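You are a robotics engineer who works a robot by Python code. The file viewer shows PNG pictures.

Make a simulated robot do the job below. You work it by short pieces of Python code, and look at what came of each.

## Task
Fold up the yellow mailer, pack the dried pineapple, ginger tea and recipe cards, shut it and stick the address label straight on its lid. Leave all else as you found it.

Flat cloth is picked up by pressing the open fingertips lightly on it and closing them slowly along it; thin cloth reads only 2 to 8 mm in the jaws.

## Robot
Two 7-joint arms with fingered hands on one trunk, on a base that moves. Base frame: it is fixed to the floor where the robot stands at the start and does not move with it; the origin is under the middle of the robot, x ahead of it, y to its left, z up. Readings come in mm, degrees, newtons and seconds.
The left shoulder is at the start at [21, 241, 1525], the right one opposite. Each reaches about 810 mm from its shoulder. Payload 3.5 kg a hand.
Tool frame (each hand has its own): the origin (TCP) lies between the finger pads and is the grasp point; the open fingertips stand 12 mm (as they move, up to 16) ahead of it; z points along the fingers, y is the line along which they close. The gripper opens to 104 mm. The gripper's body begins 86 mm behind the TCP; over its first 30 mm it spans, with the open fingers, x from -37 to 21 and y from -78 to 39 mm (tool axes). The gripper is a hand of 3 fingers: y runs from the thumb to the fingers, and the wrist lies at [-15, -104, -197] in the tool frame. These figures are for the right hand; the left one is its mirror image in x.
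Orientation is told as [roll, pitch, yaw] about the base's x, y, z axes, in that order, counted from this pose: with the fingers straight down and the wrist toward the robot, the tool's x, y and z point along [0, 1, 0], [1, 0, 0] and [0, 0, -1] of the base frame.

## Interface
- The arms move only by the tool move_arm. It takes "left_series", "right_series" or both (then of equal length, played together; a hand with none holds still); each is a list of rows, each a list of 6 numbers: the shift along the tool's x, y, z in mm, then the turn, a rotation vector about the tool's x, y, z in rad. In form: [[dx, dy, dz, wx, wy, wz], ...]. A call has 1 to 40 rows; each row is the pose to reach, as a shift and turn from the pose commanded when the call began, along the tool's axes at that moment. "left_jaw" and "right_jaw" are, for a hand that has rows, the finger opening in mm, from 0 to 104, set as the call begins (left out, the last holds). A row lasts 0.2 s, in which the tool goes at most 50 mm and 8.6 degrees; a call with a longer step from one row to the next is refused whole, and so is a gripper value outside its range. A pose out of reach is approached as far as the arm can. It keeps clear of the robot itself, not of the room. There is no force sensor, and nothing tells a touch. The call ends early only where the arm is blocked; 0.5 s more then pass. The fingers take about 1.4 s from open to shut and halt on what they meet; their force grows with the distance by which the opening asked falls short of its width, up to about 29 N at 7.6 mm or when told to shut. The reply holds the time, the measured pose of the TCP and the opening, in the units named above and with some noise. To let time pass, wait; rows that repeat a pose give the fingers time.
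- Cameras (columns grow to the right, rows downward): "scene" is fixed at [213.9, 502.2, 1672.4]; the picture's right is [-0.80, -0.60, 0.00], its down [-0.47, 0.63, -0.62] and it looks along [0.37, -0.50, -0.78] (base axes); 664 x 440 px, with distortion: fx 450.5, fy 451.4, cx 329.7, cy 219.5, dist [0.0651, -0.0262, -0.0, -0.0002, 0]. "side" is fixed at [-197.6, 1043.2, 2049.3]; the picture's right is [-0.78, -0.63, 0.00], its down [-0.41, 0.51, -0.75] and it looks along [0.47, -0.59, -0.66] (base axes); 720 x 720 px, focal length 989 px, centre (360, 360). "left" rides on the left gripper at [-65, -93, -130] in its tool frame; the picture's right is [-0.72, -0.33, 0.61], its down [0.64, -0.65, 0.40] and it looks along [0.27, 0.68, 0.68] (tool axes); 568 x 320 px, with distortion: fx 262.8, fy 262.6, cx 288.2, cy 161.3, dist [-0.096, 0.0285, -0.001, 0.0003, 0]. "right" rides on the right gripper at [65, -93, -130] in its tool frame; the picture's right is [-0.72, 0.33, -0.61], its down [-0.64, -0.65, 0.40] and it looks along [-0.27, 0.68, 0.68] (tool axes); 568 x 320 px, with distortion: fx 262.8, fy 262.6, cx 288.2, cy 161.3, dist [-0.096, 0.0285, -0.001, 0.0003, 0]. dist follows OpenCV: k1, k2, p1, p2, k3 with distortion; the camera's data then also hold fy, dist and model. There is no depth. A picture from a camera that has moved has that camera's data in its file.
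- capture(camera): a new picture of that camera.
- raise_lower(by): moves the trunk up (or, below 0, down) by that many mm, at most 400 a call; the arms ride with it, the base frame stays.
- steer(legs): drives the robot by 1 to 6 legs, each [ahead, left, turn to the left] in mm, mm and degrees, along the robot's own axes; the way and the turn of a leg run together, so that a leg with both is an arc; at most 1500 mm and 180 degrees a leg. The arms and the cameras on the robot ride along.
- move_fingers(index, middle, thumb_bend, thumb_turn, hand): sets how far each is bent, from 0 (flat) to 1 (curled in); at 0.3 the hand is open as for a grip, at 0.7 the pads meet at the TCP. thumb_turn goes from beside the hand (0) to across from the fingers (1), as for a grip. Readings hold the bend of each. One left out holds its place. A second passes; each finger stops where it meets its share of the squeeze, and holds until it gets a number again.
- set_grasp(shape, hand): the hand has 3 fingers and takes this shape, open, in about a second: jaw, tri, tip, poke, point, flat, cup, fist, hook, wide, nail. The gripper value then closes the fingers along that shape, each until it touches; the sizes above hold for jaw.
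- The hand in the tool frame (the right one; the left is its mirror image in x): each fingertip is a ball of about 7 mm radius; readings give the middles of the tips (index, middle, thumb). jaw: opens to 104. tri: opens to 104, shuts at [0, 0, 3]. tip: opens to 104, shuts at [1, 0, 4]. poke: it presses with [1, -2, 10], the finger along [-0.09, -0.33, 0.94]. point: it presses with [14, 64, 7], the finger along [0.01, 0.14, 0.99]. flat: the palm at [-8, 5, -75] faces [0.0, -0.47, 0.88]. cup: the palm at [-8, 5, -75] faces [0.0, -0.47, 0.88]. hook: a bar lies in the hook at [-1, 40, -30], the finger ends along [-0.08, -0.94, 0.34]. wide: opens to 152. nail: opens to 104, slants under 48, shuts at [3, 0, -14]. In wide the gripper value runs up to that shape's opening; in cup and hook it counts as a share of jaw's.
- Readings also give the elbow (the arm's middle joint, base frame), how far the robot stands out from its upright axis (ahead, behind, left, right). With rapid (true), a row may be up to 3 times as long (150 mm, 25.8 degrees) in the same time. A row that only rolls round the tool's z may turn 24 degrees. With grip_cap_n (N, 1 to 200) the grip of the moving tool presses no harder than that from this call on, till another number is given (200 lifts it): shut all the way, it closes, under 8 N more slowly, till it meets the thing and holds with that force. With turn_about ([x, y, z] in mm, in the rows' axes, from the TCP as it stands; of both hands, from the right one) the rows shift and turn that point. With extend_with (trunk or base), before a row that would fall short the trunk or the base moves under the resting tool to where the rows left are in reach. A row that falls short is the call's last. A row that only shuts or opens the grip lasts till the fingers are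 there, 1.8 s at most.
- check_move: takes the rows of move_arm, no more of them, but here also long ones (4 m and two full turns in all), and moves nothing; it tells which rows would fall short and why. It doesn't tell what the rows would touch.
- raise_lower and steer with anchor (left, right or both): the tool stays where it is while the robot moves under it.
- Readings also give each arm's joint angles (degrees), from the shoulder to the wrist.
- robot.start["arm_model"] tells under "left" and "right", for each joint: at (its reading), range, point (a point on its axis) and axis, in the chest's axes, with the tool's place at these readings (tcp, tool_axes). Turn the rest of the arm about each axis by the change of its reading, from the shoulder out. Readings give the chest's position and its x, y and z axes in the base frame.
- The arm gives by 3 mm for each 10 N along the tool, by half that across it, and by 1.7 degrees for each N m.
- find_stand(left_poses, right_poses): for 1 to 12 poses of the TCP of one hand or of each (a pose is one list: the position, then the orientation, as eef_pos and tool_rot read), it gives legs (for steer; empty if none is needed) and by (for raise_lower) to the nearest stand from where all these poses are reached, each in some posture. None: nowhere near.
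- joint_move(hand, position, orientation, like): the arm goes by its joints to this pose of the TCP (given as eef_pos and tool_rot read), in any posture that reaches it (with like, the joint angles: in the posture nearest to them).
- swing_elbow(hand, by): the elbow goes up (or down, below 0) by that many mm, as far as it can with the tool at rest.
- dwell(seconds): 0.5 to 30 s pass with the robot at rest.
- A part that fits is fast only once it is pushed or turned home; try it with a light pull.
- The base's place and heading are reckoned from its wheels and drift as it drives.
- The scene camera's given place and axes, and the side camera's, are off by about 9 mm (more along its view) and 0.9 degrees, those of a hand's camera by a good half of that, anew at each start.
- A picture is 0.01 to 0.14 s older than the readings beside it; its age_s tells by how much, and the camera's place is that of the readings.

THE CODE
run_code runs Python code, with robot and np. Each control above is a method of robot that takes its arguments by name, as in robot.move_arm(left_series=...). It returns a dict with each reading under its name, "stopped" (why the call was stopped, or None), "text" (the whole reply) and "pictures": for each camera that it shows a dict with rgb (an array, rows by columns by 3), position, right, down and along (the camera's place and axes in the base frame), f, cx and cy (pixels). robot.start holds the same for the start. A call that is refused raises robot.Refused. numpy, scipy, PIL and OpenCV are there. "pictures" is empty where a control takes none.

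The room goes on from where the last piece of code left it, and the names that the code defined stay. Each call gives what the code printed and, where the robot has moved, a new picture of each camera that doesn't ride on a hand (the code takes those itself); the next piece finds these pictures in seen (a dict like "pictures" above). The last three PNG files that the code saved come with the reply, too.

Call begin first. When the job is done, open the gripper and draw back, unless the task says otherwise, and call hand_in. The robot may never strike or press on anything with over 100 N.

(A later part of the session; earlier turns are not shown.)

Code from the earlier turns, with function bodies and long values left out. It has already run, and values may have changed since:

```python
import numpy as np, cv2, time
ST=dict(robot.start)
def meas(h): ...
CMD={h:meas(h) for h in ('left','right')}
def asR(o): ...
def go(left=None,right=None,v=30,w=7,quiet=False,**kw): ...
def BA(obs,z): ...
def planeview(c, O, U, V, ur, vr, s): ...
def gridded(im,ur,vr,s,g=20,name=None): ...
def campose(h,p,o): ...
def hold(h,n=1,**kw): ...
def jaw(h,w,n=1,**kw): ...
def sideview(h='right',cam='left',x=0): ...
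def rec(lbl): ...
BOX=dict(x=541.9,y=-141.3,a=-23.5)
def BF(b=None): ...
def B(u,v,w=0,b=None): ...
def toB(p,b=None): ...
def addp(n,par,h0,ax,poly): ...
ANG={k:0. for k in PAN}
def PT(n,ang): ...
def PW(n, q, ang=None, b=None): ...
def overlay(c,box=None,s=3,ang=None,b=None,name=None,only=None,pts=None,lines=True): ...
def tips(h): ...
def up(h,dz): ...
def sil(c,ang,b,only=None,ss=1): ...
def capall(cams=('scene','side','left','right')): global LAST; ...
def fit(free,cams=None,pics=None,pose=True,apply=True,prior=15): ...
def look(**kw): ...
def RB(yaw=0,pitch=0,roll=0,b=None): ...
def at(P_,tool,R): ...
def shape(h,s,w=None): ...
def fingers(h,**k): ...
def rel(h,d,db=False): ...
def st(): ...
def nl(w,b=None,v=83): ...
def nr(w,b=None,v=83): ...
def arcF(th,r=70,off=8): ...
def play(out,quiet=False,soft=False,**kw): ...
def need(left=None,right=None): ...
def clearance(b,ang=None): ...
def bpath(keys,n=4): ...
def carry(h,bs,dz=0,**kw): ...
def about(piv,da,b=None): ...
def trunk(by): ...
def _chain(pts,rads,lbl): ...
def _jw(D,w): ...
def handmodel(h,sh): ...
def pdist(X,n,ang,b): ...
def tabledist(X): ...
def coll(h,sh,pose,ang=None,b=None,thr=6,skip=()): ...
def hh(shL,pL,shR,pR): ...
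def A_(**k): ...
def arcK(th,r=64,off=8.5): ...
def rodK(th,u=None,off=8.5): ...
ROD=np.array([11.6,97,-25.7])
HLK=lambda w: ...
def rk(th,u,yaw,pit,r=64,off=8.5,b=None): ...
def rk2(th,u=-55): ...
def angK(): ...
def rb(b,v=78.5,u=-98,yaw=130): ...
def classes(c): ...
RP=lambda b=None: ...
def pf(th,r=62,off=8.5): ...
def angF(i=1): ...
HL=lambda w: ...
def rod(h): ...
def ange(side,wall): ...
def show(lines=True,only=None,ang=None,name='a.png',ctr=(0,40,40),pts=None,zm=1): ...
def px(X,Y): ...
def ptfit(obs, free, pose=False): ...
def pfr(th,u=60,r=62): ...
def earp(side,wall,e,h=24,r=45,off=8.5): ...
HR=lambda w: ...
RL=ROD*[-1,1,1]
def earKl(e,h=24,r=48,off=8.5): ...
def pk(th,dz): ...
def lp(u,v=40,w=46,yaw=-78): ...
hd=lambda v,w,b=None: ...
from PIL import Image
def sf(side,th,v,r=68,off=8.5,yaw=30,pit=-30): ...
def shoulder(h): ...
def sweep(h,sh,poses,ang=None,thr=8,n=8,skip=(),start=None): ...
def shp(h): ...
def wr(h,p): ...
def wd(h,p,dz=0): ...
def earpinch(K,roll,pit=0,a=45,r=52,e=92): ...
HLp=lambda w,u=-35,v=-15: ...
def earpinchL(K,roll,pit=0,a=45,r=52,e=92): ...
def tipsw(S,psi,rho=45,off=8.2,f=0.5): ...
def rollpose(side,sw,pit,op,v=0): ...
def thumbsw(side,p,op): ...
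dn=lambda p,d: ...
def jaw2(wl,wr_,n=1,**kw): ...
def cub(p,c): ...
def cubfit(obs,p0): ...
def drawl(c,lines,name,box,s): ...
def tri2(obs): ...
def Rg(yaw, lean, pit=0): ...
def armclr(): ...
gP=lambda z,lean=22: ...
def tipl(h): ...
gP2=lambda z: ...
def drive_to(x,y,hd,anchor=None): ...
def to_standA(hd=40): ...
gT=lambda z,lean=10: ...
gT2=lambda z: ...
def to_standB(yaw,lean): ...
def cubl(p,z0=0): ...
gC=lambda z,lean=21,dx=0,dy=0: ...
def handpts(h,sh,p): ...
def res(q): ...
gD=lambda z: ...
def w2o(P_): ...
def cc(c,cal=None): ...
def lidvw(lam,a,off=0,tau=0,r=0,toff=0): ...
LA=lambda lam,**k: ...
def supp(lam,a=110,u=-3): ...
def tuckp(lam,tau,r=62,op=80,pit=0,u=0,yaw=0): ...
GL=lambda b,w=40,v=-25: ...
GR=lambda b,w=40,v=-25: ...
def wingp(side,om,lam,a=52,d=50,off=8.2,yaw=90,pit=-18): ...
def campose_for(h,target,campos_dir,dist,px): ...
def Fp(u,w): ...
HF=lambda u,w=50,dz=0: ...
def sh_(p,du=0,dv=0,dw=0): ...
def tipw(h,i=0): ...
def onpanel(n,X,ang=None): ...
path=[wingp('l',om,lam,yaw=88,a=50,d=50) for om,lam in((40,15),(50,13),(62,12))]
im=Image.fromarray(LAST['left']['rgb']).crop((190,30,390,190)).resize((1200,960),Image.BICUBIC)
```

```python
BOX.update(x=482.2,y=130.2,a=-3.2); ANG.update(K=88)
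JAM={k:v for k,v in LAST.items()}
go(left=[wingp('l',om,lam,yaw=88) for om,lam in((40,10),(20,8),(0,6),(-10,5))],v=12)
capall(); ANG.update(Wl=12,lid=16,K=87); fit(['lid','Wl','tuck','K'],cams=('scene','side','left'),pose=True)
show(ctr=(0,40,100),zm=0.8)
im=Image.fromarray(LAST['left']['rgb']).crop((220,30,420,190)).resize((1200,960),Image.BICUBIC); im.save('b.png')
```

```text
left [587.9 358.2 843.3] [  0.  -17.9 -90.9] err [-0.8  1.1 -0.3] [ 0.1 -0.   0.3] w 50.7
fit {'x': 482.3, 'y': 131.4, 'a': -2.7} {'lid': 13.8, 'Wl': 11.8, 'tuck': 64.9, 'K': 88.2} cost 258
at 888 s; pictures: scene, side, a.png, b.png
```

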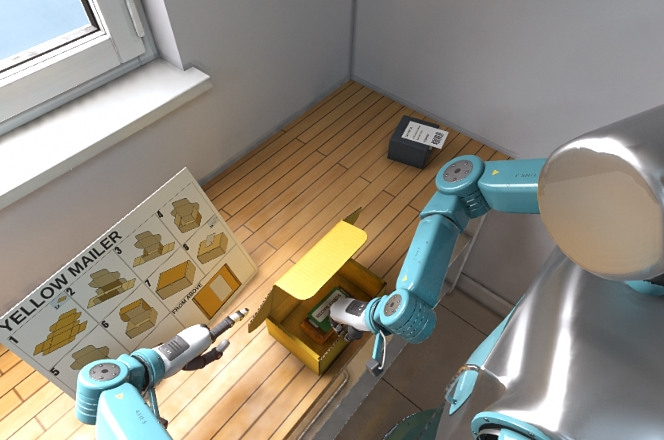

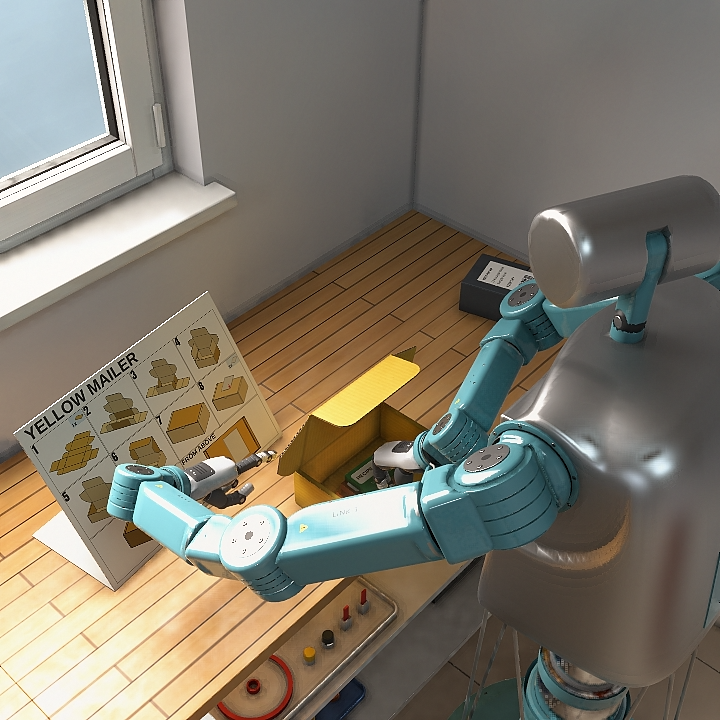

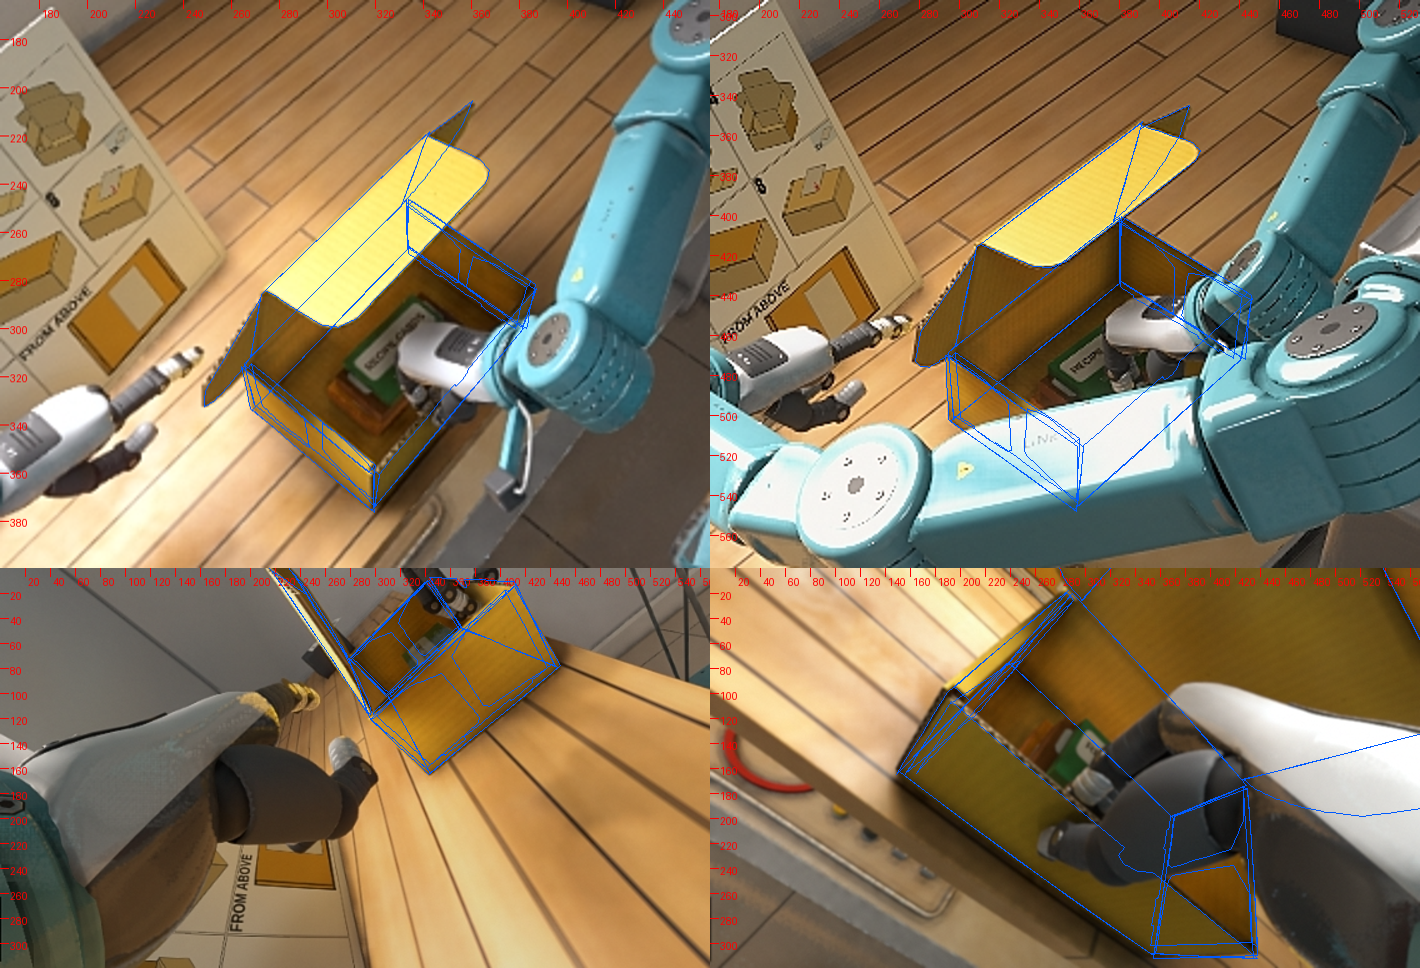

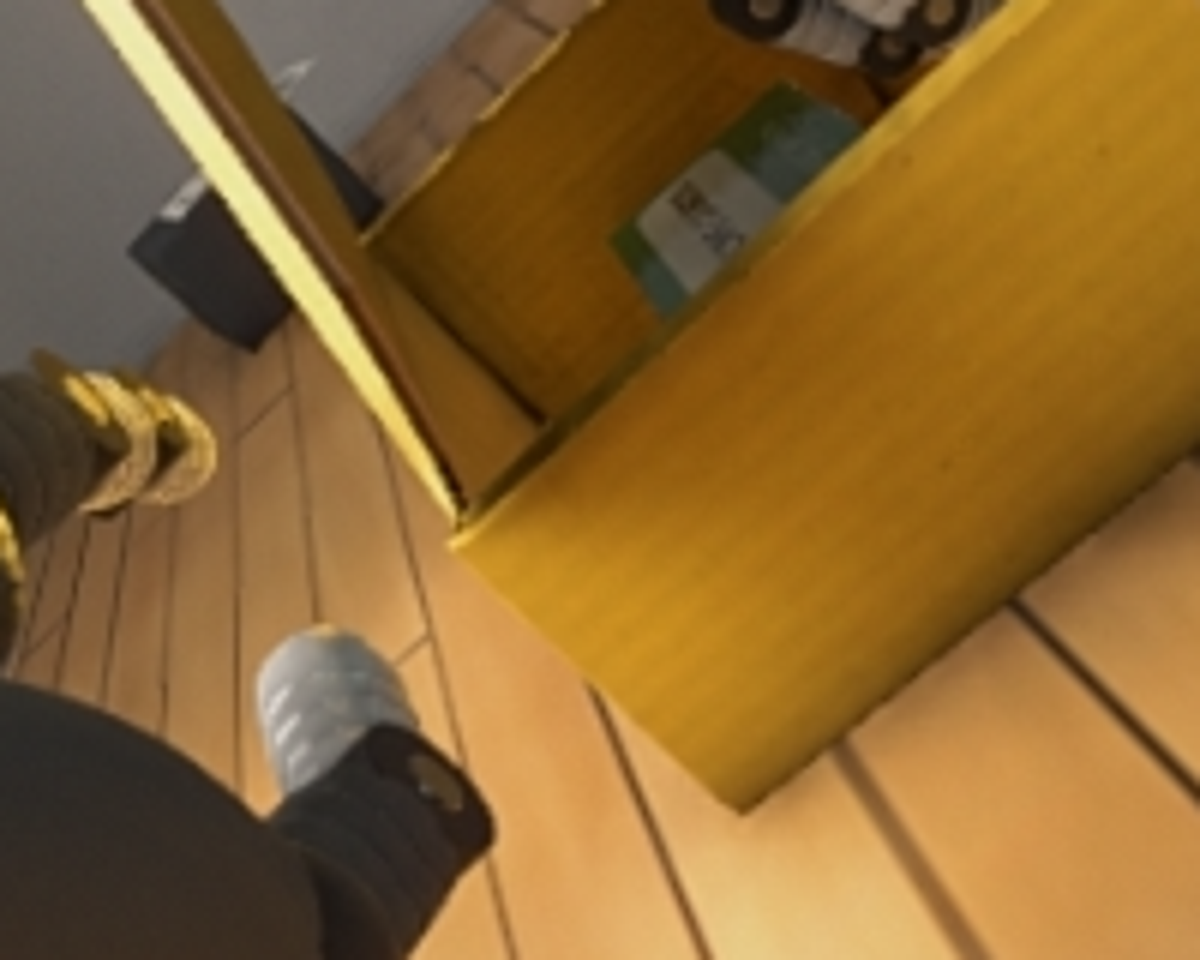

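```python
def lidp(side,lam,a=110,u=85,off=-8.2,yaw=72,pit=-18):
    s=-1 if side=='l' else 1
    v,w=lidvw(lam,a,off); return at(B(s*u,v,w),RL if side=='l' else ROD,RB(s*yaw,pit))
pa=sh_(CMD['left'],-38,-12); pb=(sh_(lidp('l',22,a=100),-115)[0],lidp('l',22)[1]); pc=lidp('l',22,a=100)
print([np.round(toB(p[0]+p[1]@RL)) for p in(CMD['left'],pa,pb,pc)])
print(sweep('left','rod',[pa,pb,pc],thr=14),need(left=[pa,pb,pc]+[lidp('l',l) for l in(0,-25,-52)]))
for lam in(12,0,-25,-52):
    p=lidp('l',lam); print(lam,coll('left','rod',p,LA(lam),thr=12),hh('rod',p,2,CMD['right']),round(wd('left',p)),np.round(handpts('left','rod',p)[0][:,0].max()))
```

```text
[array([-146.,   86.,  135.]), array([-184.,   74.,  135.]), array([-200.,   27.,  171.]), array([-85.,  27., 171.])]
{'Wl:ind2': (3, np.float64(2.25)), 'Wl:ind1': (8, np.float64(2.5)), 'Wl:mid0': (-2, np.float64(2.88)), 'Wl:palm0': (12, np.float64(3.0))} True
12 {'lid:ind2': 0, 'Wl:ind1': 3, 'Wl:mid1': -9} (92, 'ind2', 'ind0') 419 534.0
0 {'lid:ind2': 0, 'Wl:ind1': 5, 'Wl:mid1': -6} (112, 'ind2', 'ind0') 438 557.0
-25 {'lid:ind2': 0, 'Wl:ind2': 6, 'Wl:mid0': -5, 'Wl:thu1': 5} (149, 'thu2', 'ind0') 483 604.0
-52 {'lid:ind2': 0, 'Wl:ind2': 7, 'Wl:mid0': -6, 'Wl:thu1': -10} (181, 'thu2', 'ind0') 533 646.0
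at 888 s; pictures: scene, side
```

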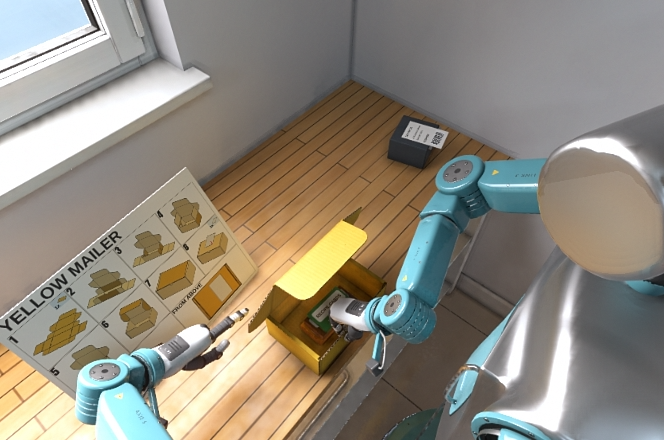

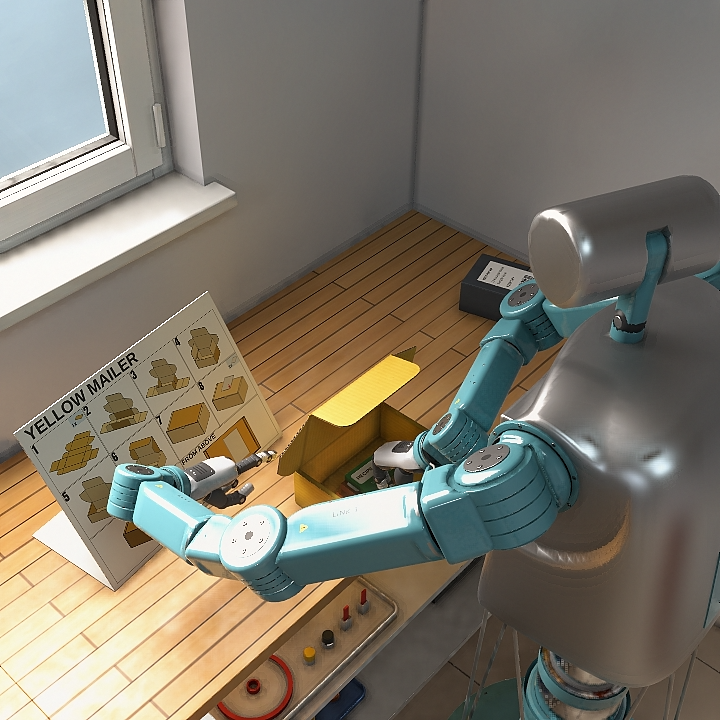

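```python
for yaw,pit,u in((50,-18,88),(50,-35,88),(40,-35,88),(55,-40,92)):
    print(yaw,pit,u)
    for lam in(12,-25,-52):
        p=lidp('l',lam,yaw=yaw,pit=pit,u=u); print('  ',lam,coll('left','rod',p,LA(lam),thr=12),hh('rod',p,2,CMD['right']),round(wd('left',p)))
```

```text
50 -18 88
   12 {'lid:ind2': 0, 'Wl:ind2': 6, 'Wl:mid0': 11} (86, 'camT', 'camT') 337
   -25 {'lid:ind2': 0, 'Wl:ind2': 7, 'Wl:mid0': 1} (115, 'camT', 'camT') 399
   -52 {'lid:ind2': 0, 'Wl:ind2': 7, 'Wl:mid0': -9, 'Wl:thu2': 5} (140, 'camT', 'camT') 450
50 -35 88
   12 {'lid:ind2': 0, 'Wl:ind2': 6, 'Wl:mid0': 12} (79, 'thu2', 'palm0') 375
   -25 {'lid:ind2': 0, 'Wl:ind2': 6, 'Wl:mid0': -9} (113, 'camT', 'camT') 430
   -52 {'lid:ind2': 0, 'Wl:ind2': 6, 'Wl:mid0': -9, 'Wl:thu1': -10, 'Wl:palm0': 9} (147, 'camT', 'camT') 481
40 -35 88
   12 {'lid:ind2': 0, 'Wl:ind2': 7} (46, 'camT', 'camT') 345
   -25 {'lid:ind2': 0, 'Wl:ind2': 7, 'Wl:mid0': 0} (73, 'camT', 'camT') 398
   -52 {'lid:ind2': 0, 'lid:thu2': 11, 'Wl:ind2': 6, 'Wl:mid0': -9, 'Wl:thu1': -6} (111, 'camT', 'camT') 449
55 -40 92
   12 {'lid:ind2': 0, 'Wl:ind2': 4, 'Wl:mid0': 6} (85, 'thu2', 'palm0') 408
   -25 {'lid:ind2': 0, 'Wl:ind2': 4, 'Wl:mid0': -9, 'Wl:thu2': 6, 'Wl:palm0': 10} (131, 'thu2', 'ind0') 462
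   -52 {'lid:ind2': 0, 'Wl:ind2': 3, 'Wl:mid0': -9, 'Wl:thu1': -1, 'Wl:palm0': 3} (166, 'thu1', 'ind0') 512
at 888 s; pictures: none, as the robot has not moved
```

```python
LP=[(12,50,-22),(0,50,-18),(-12,50,-12),(-25,50,-5),(-38,50,2),(-50,50,8)]
PL=[lidp('l',lam,yaw=y,pit=p,u=88,a=108) for lam,y,p in LP]
for (lam,_,_),p in zip(LP,PL): print('  ',lam,coll('left','rod',p,LA(lam),thr=12),hh('rod',p,2,CMD['right']),round(wd('left',p)))
pa=sh_(CMD['left'],-40,-12)
pb=at(B(-200,10,172),RL,RB(-62,-22)); pc=at(B(-100,18,175),RL,RB(-50,-22))
print(sweep('left','rod',[pa,pb,pc,PL[0]],thr=14),need(left=[pa,pb,pc]+PL),hh('rod',pc,2,CMD['right']))
```

```text
12 {'lid:ind2': 0, 'Wl:ind2': 6, 'Wl:mid0': 12} (83, 'camT', 'camT') 346
   0 {'lid:ind2': 0, 'Wl:ind2': 6, 'Wl:mid0': 9} (93, 'camT', 'camT') 356
   -12 {'lid:ind2': 0, 'Wl:ind2': 7, 'Wl:mid0': 7} (110, 'camT', 'camT') 370
   -25 {'lid:ind2': 0, 'Wl:ind2': 7, 'Wl:mid0': 7} (130, 'thu2', 'ind0') 393
   -38 {'lid:ind2': 0, 'Wl:ind2': 7, 'Wl:mid0': 9} (146, 'thu2', 'ind0') 421
   -50 {'lid:ind2': 0, 'Wl:ind2': 7, 'Wl:mid0': 11} (157, 'thu1', 'ind0') 449
{'Wl:ind2': (6, np.float64(4.0)), 'lid:ind2': (0, np.float64(4.0)), 'Wl:mid0': (11, np.float64(4.0))} True (77, 'ind2', 'palm0')
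at 888 s; pictures: scene, side
```

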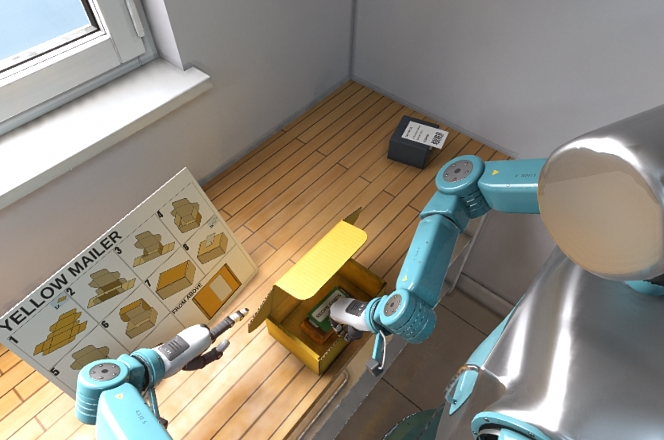

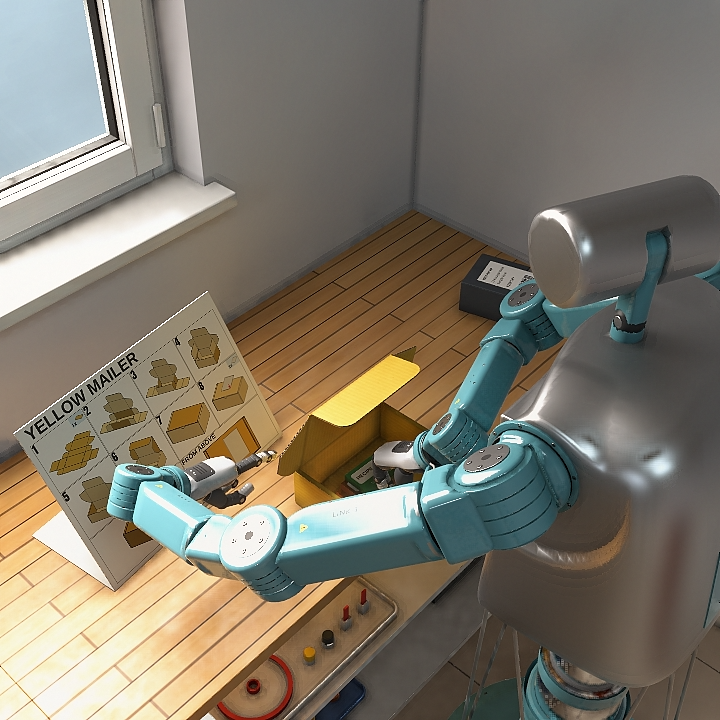

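```python
go(left=[pa,pb,pc],v=30,quiet=True)
go(left=PL[:5],v=12)
capall(); ANG.update(lid=-32,K=85); fit(['lid','Wl','tuck','K'],cams=('scene','side','left'),pose=False)
show(ctr=(0,60,100),zm=0.8); print(ST['left_fingertips'])
```

```text
left [567.3 296.9 912.9] [  0.1   2.  -52.8] err [-1.4 -1.   0.3] [ 0.1 -0.1 -0.1] w 56.8
fit {'x': 482.3, 'y': 131.4, 'a': -2.7} {'lid': -25.2, 'Wl': -1.6, 'tuck': 67.9, 'K': 83.3} cost 772
[[-12.2, 103.3, -32.5], [9.8, -6.8, -56.9], [-17.8, 31.1, -27.3]]
at 894 s; pictures: scene, side, a.png
```

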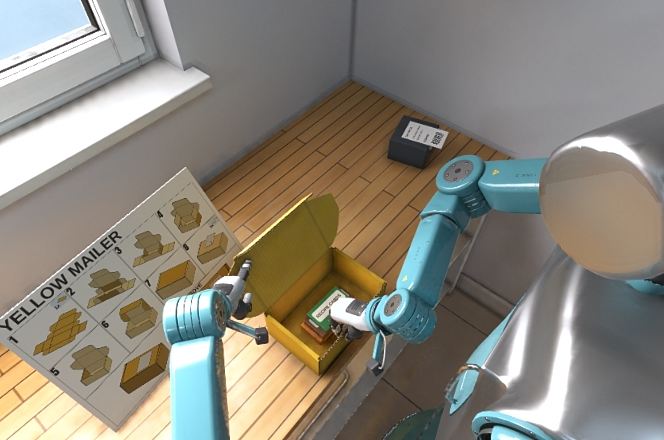

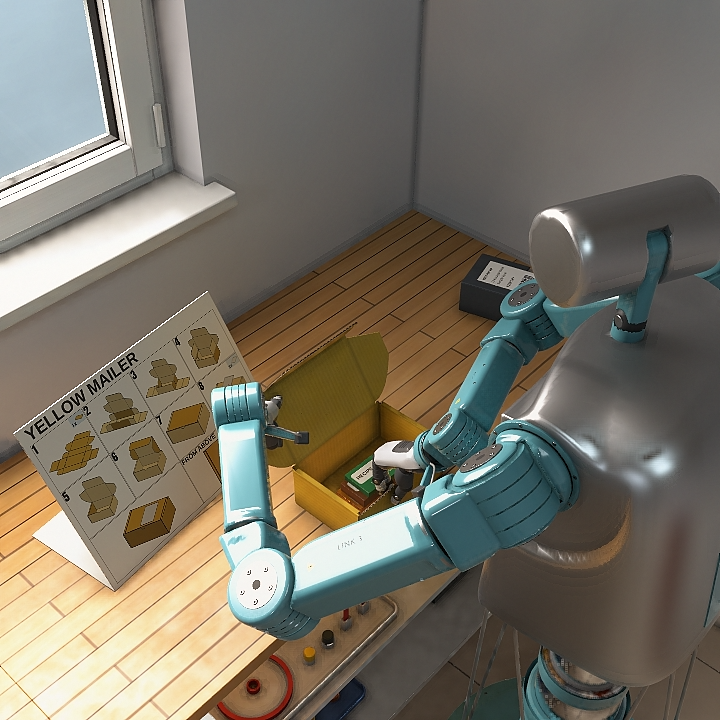

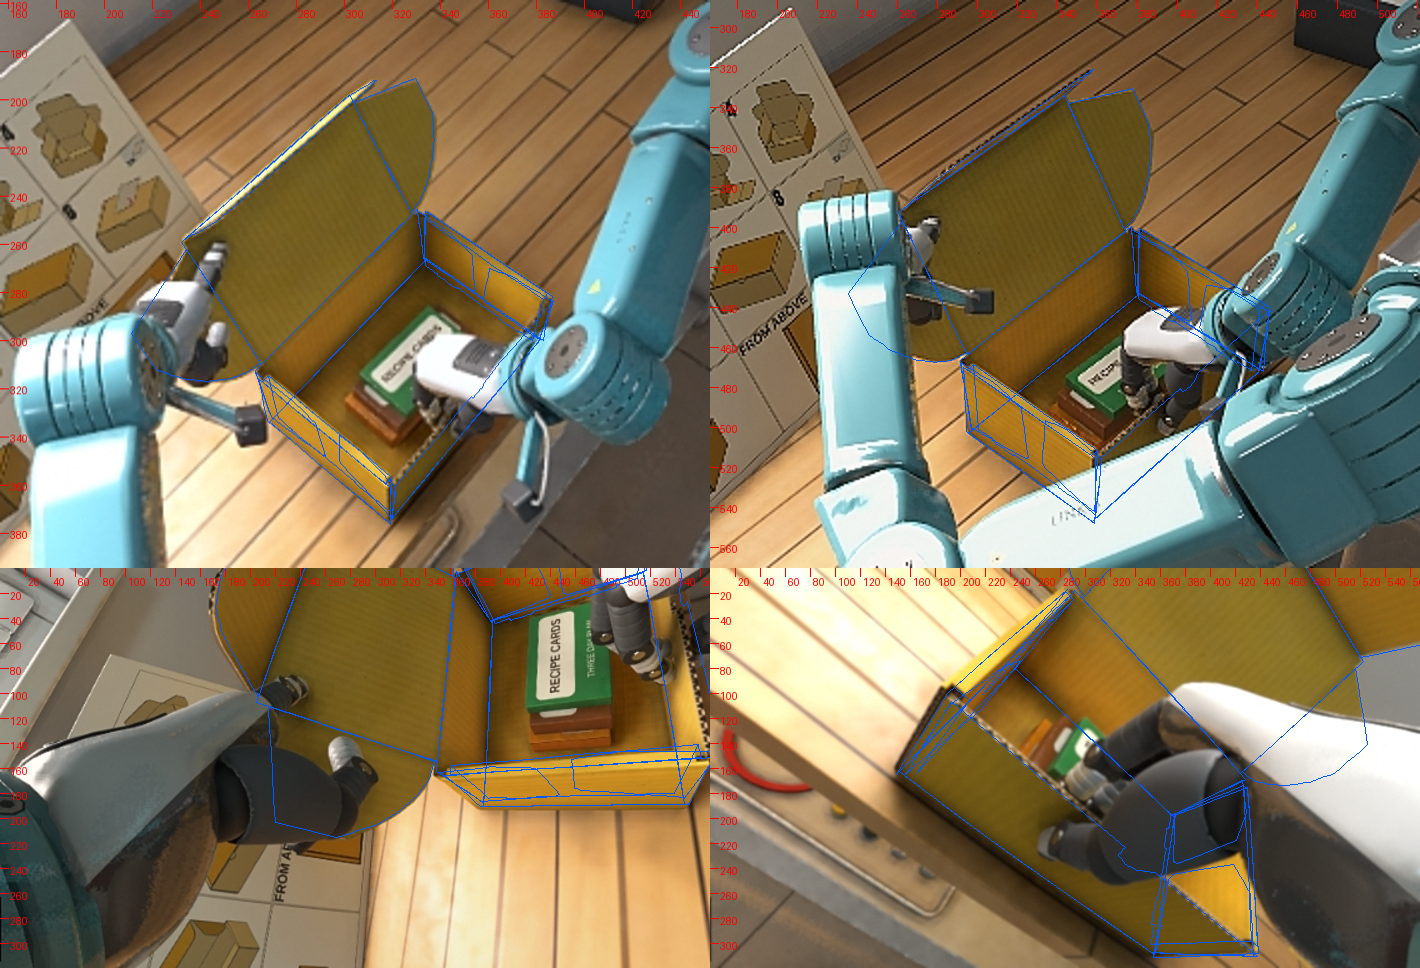

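```python
im=Image.fromarray(LAST['left']['rgb']).crop((290,110,450,230)).resize((1200,900),Image.BICUBIC); im.save('b.png')
ANG.update(K=85,Wl=10)
p58=lidp('l',-57,yaw=50,pit=12,u=88,a=108)
print(coll('left','rod',p58,LA(-51),thr=10))
go(left=[PL[5],p58],v=10)
capall(); ANG.update(lid=-44); fit(['lid','K'],cams=('scene','side','left'),pose=False)
show(ctr=(0,60,100),zm=0.8,name='c.png')
go(left=PL[5:0:-1],v=14)
capall(); ANG.update(lid=-15); fit(['lid','K','Wl'],cams=('scene','side','left'),pose=False)
show(ctr=(0,60,100),zm=0.8); print(ST['left_fingertips'])
```

```text
{'lid:ind2': -6, 'Wl:ind2': 2, 'Wl:mid0': 5}
left [596.2 299.  906.5] [ -0.1  11.8 -52.8] err [-1.7  0.6  1.3] [-0.2 -0.  -0.1] w 52.8
fit {'x': 482.3, 'y': 131.4, 'a': -2.7} {'lid': -49.1, 'K': 84.7} cost 612
left [507.  290.5 897.4] [  0.2 -17.8 -52.6] err [-1.7  0.1 -0.9] [ 0.3 -0.   0.1] w 50.7
fit {'x': 482.3, 'y': 131.4, 'a': -2.7} {'lid': -23.2, 'K': 83.5, 'Wl': 4.5} cost 1082
[[-10.6, 95.7, -22.9], [9.8, -6.8, -56.9], [-17.8, 31.1, -27.3]]
at 898 s; pictures: scene, side, b.png, c.png, a.png
```

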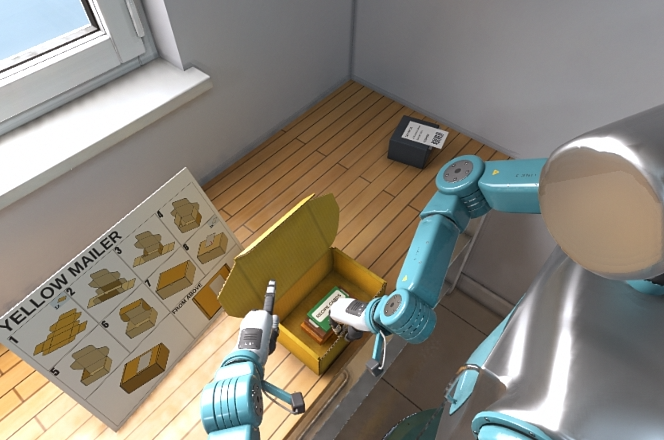

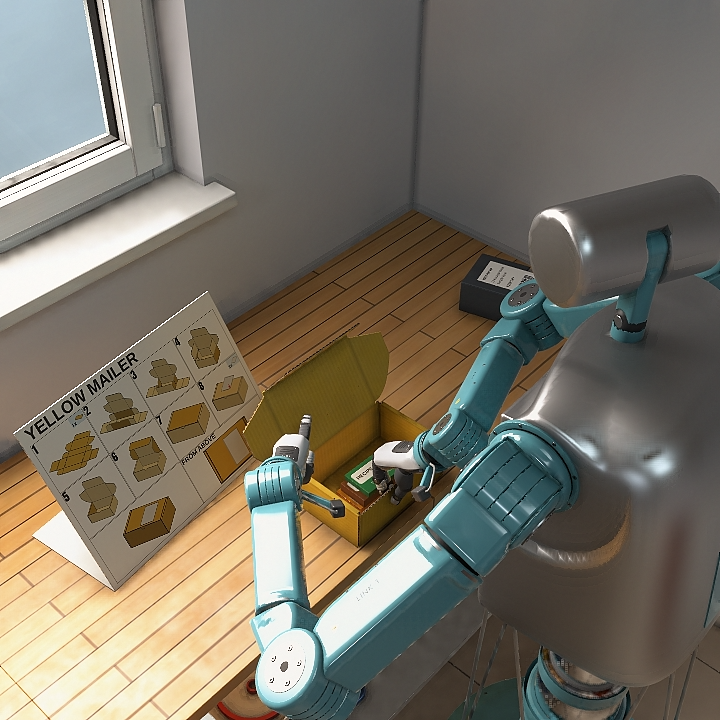

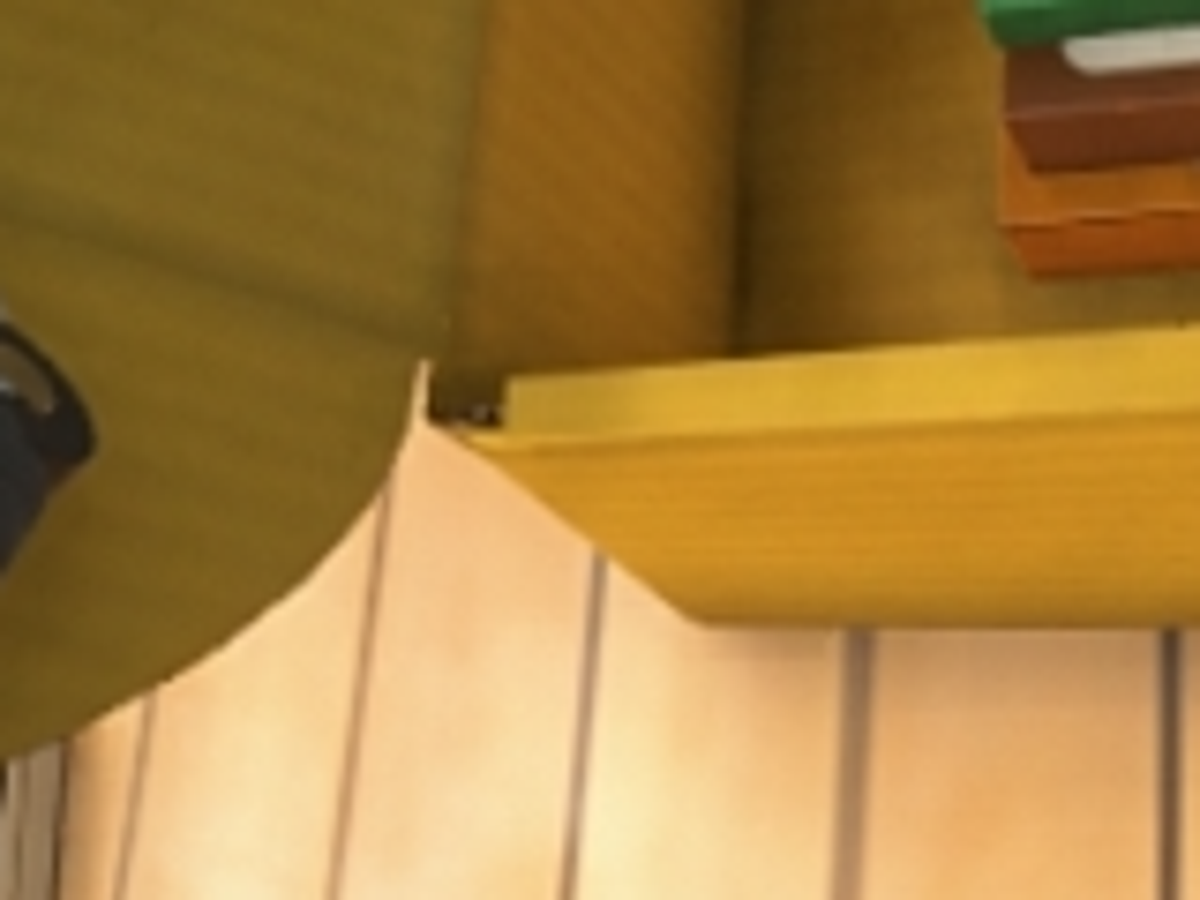

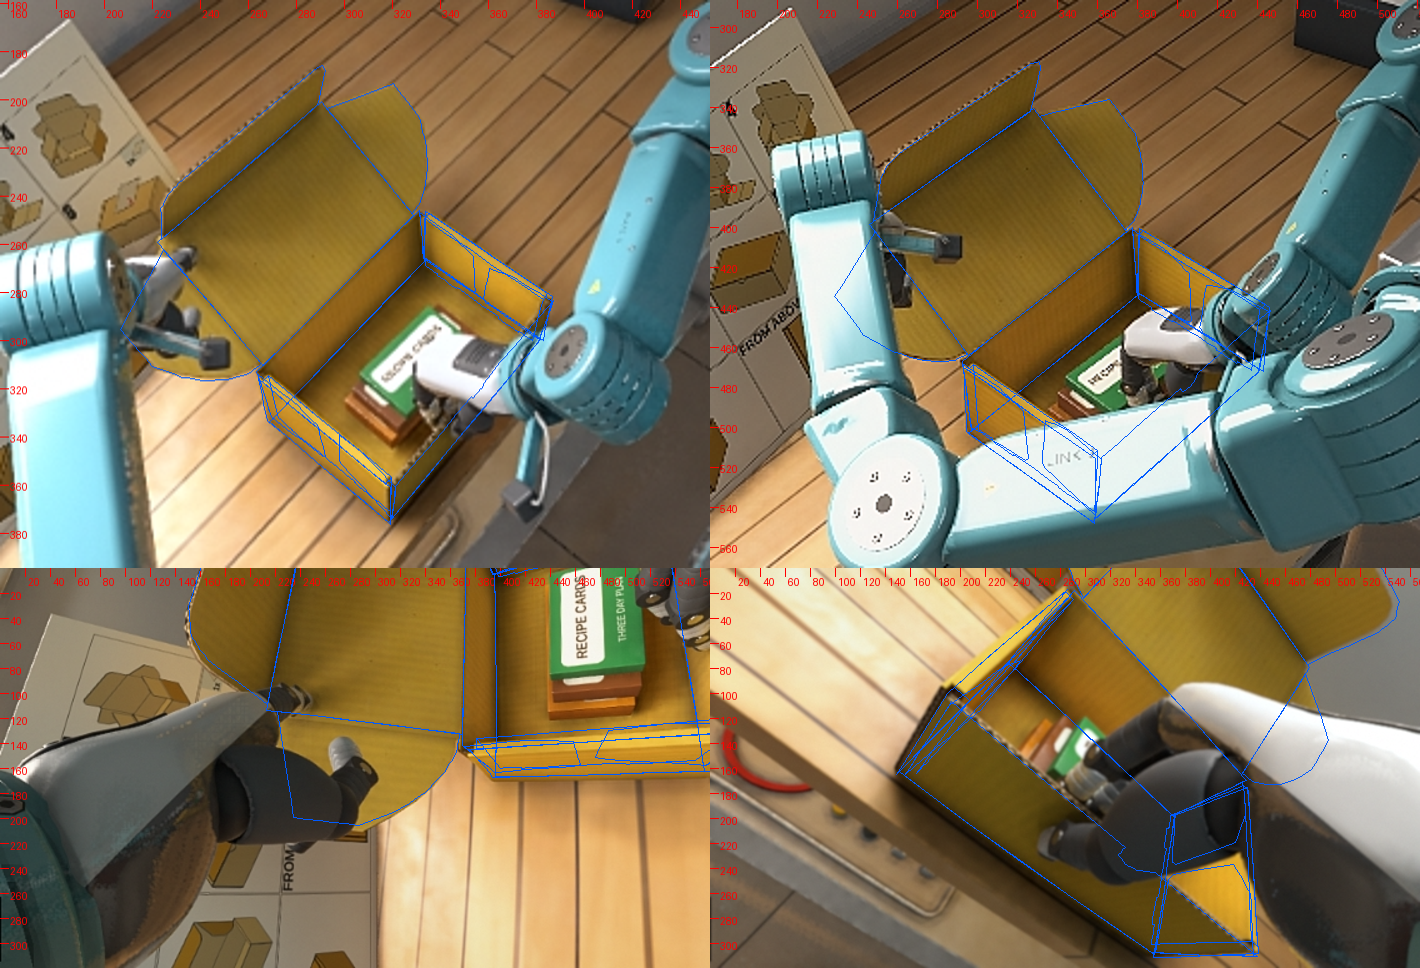

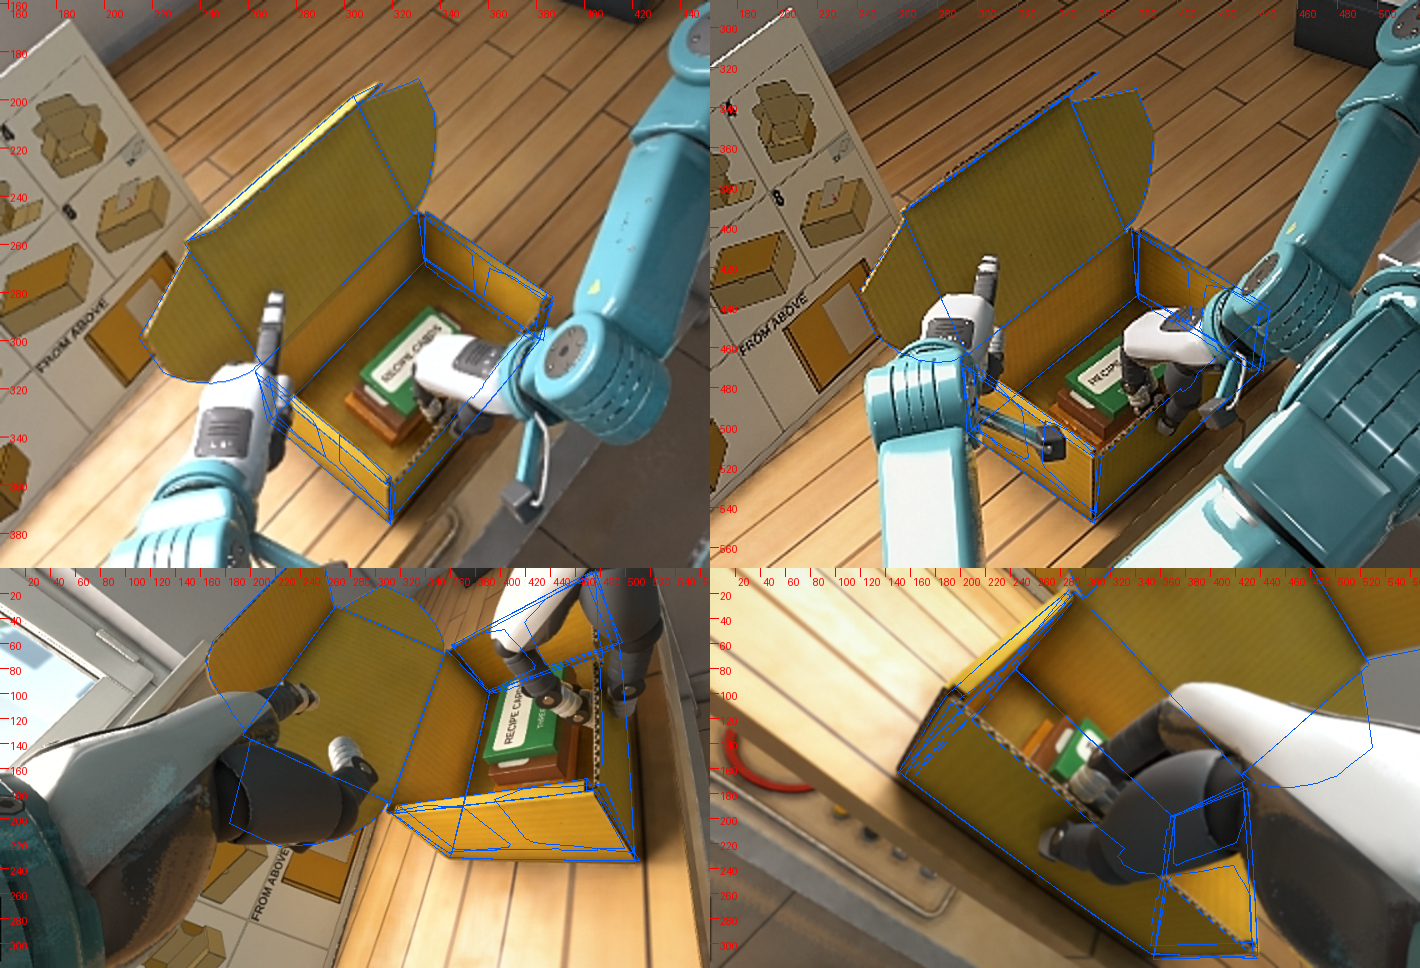

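```python
ANG.update(K=84.5,lid=-24.5,Wl=10,tuck=67)
seq=[(-5,-30,78,-28),(10,-28,80,-28),(25,-25,82,-26),(45,-24,85,-22),(65,-25,88,-18),(85,-28,88,-18),(100,-30,88,-18),(115,-31,88,-18),(122,-31,88,-18)]
WP=[wingp('l',om,lam,yaw=y,pit=p,a=56,d=50) for om,lam,y,p in seq]
for (om,lam,_,_),p in zip(seq,WP):
    X=handpts('left','rod',p)
    print(om,np.round(toB(p[0]+p[1]@RL)),coll('left','rod',p,LA(lam,Wl=max(om,10)),thr=10),hh('rod',p,2,CMD['right'])[0],round(wd('left',p)),np.round((X[0][:,0]+X[1]).max()))
pa=at(B(-140,50,175),RL,RB(-55,-20)); pb=at(B(-200,70,150),RL,RB(-68,-25)); pc=sh_(WP[0],-38,-4)
print(sweep('left','rod',[pa,pb,pc,WP[0]],thr=14),need(left=[pa,pb,pc]+WP),wd('left',pc))
```

```text
-5 [-149.  117.  123.] {'Wl:ind1': 9} 175 575 640.0
10 [-151.  104.  131.] {'Wl:ind1': -3} 165 569 636.0
25 [-149.   89.  138.] {'Wl:ind2': 0} 153 556 631.0
45 [-141.   74.  144.] {'Wl:ind2': 0} 136 540 629.0
65 [-129.   64.  150.] {'Wl:ind2': 0} 121 527 631.0
85 [-113.   61.  154.] {'Wl:ind2': 0} 110 519 628.0
100 [-99.  62. 155.] {'Wl:ind2': 0} 104 516 628.0
115 [-86.  65. 154.] {'Wl:ind2': 0} 101 516 631.0
122 [-80.  67. 153.] {'Wl:ind2': 0} 100 517 632.0
{'Wl:ind2': (12, np.float64(3.62)), 'Wl:ind1': (9, np.float64(4.0))} True 585
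at 898 s; pictures: scene, side
```

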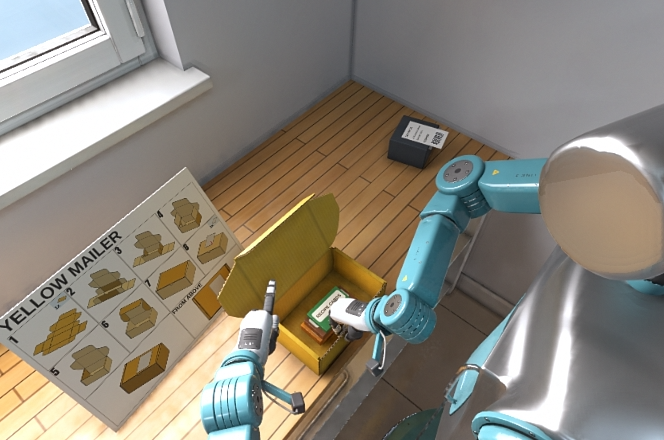

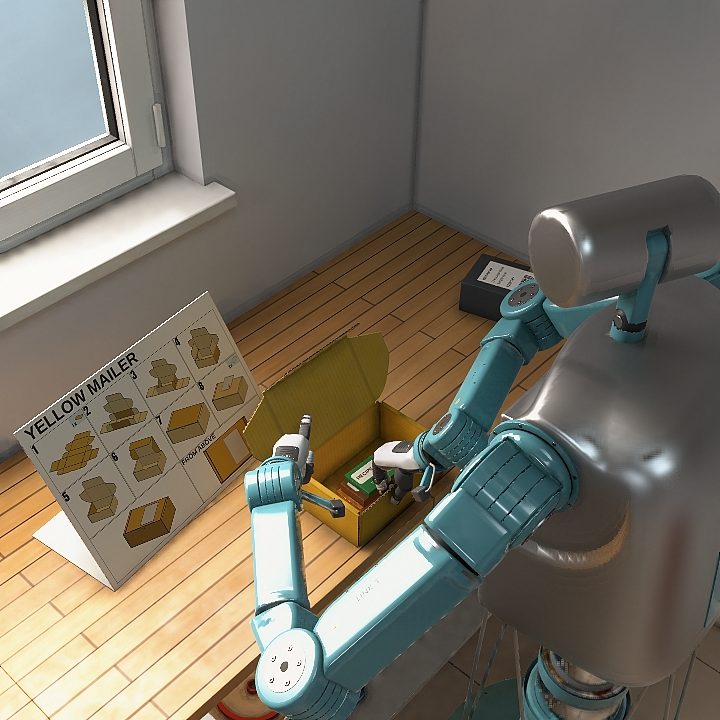

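```python
pc=sh_(wingp('l',-5,-30,yaw=75,pit=-26,a=56,d=50),-38,-4)
go(left=[pa,pb,pc],v=25,quiet=True)
go(left=WP[:4],v=10)
capall(); ANG.update(Wl=42,lid=-20); fit(['lid','Wl','K'],cams=('scene','side','left'),pose=False)
show(ctr=(0,60,100),zm=0.8); print(ST['left_fingertips'],onpanel('Wl',tipw('left')))
```

```text
left [568.6 351.7 846.6] [ -0.1 -21.9 -87. ] err [-2.1  2.1 -0.8] [0.1 0.1 0.6] w 51.8
fit {'x': 482.3, 'y': 131.4, 'a': -2.7} {'lid': -12.7, 'Wl': 27.3, 'K': 90.9} cost 709
[[-11.8, 96.1, -26.2], [9.8, -6.8, -56.9], [-17.8, 31.1, -27.3]] [-143.36084452  212.86681561  -11.81496478]
at 903 s; pictures: scene, side, a.png
```

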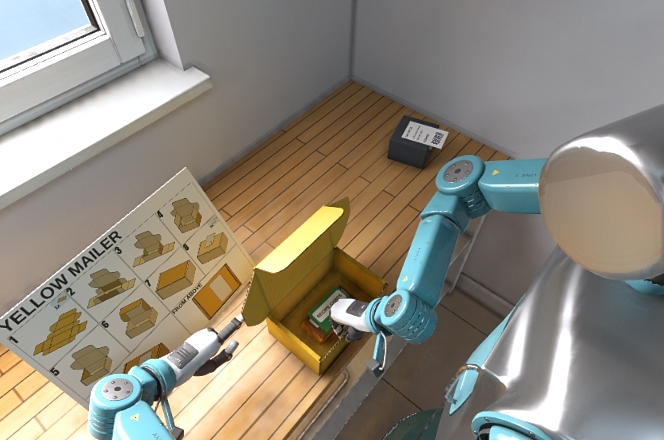

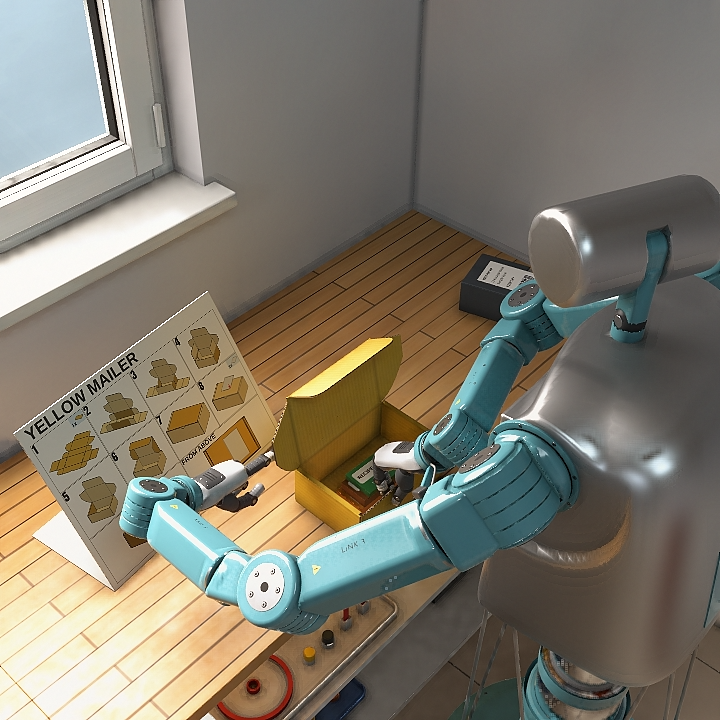

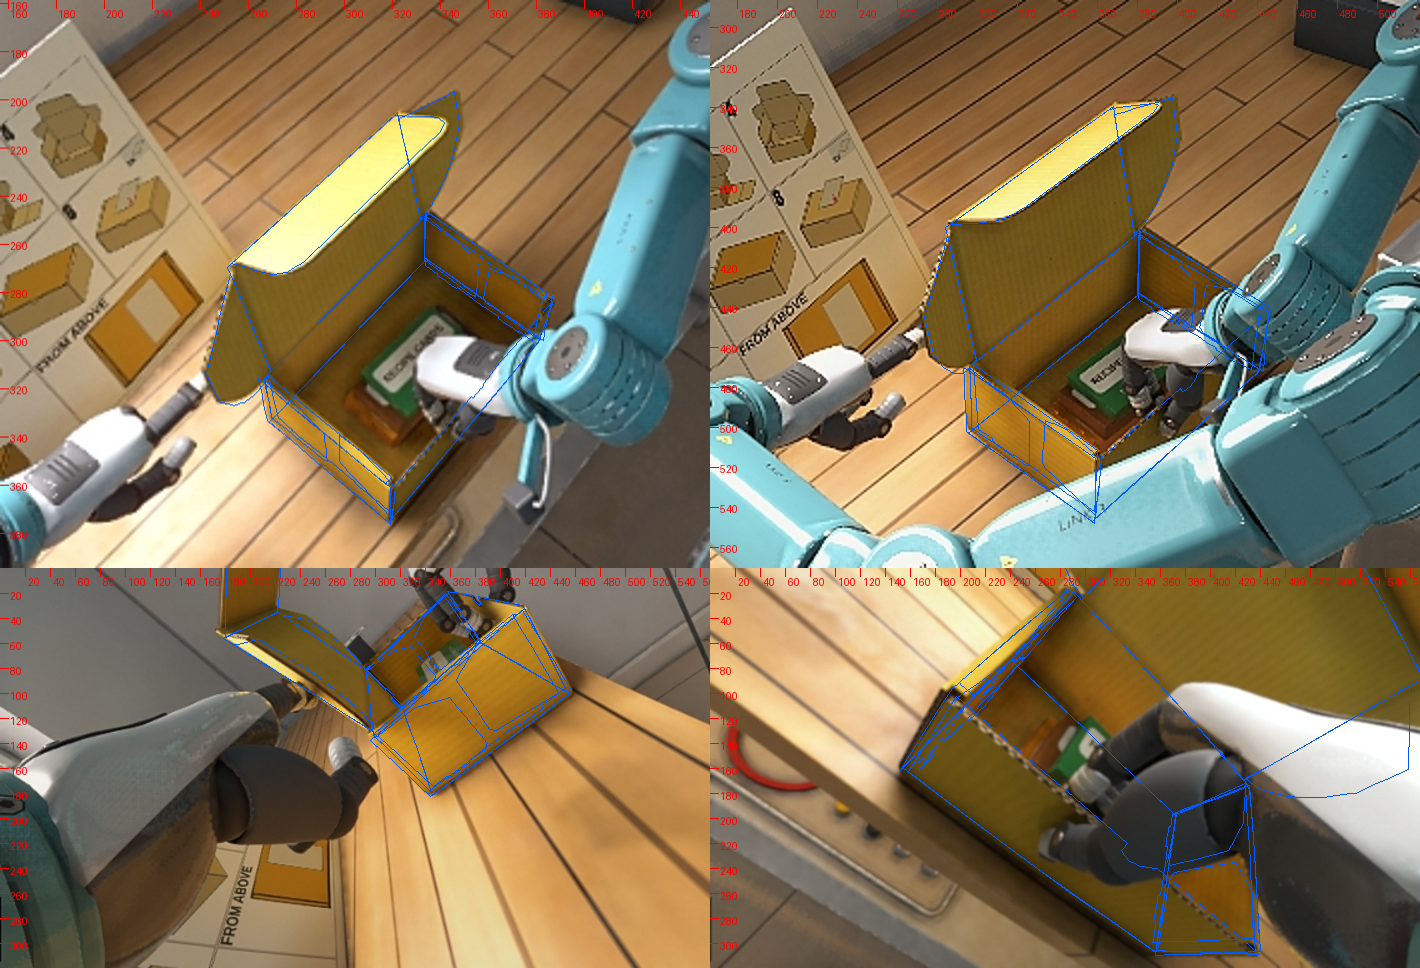

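```python
ANG.update(K=90)
seq=[(40,-12,86,-20),(52,-13,88,-18),(66,-15,88,-18)]
WP=[wingp('l',om,lam,yaw=y,pit=p,a=60,d=50) for om,lam,y,p in seq]
print([np.round(toB(p[0]+p[1]@RL)) for p in [CMD['left']]+WP])
go(left=WP,v=6)
capall(); ANG.update(Wl=58,lid=-12); fit(['lid','Wl','K'],cams=('scene','side','left'),pose=False)
show(ctr=(0,60,100),zm=0.8); print(ST['left_fingertips'],onpanel('Wl',tipw('left')))
im=Image.fromarray(LAST['left']['rgb']).crop((190,40,390,200)).resize((1200,960),Image.BICUBIC); im.save('b.png')
```

```text
[array([-141.,   74.,  144.]), array([-144.,   57.,  146.]), array([-137.,   50.,  148.]), array([-128.,   45.,  150.])]
left [543.2 341.4 859. ] [ -0.2 -17.8 -89.7] err [-2.2  0.3 -0.3] [0.2 0.2 0.9] w 49.5
fit {'x': 482.3, 'y': 131.4, 'a': -2.7} {'lid': 15.0, 'Wl': 21.0, 'K': 93.0} cost 731
[[-14.6, 95.5, -23.8], [9.8, -6.8, -56.9], [-17.8, 31.1, -27.3]] [-127.61528652  222.14861036   -7.20070049]
at 905 s; pictures: scene, side, a.png, b.png
```

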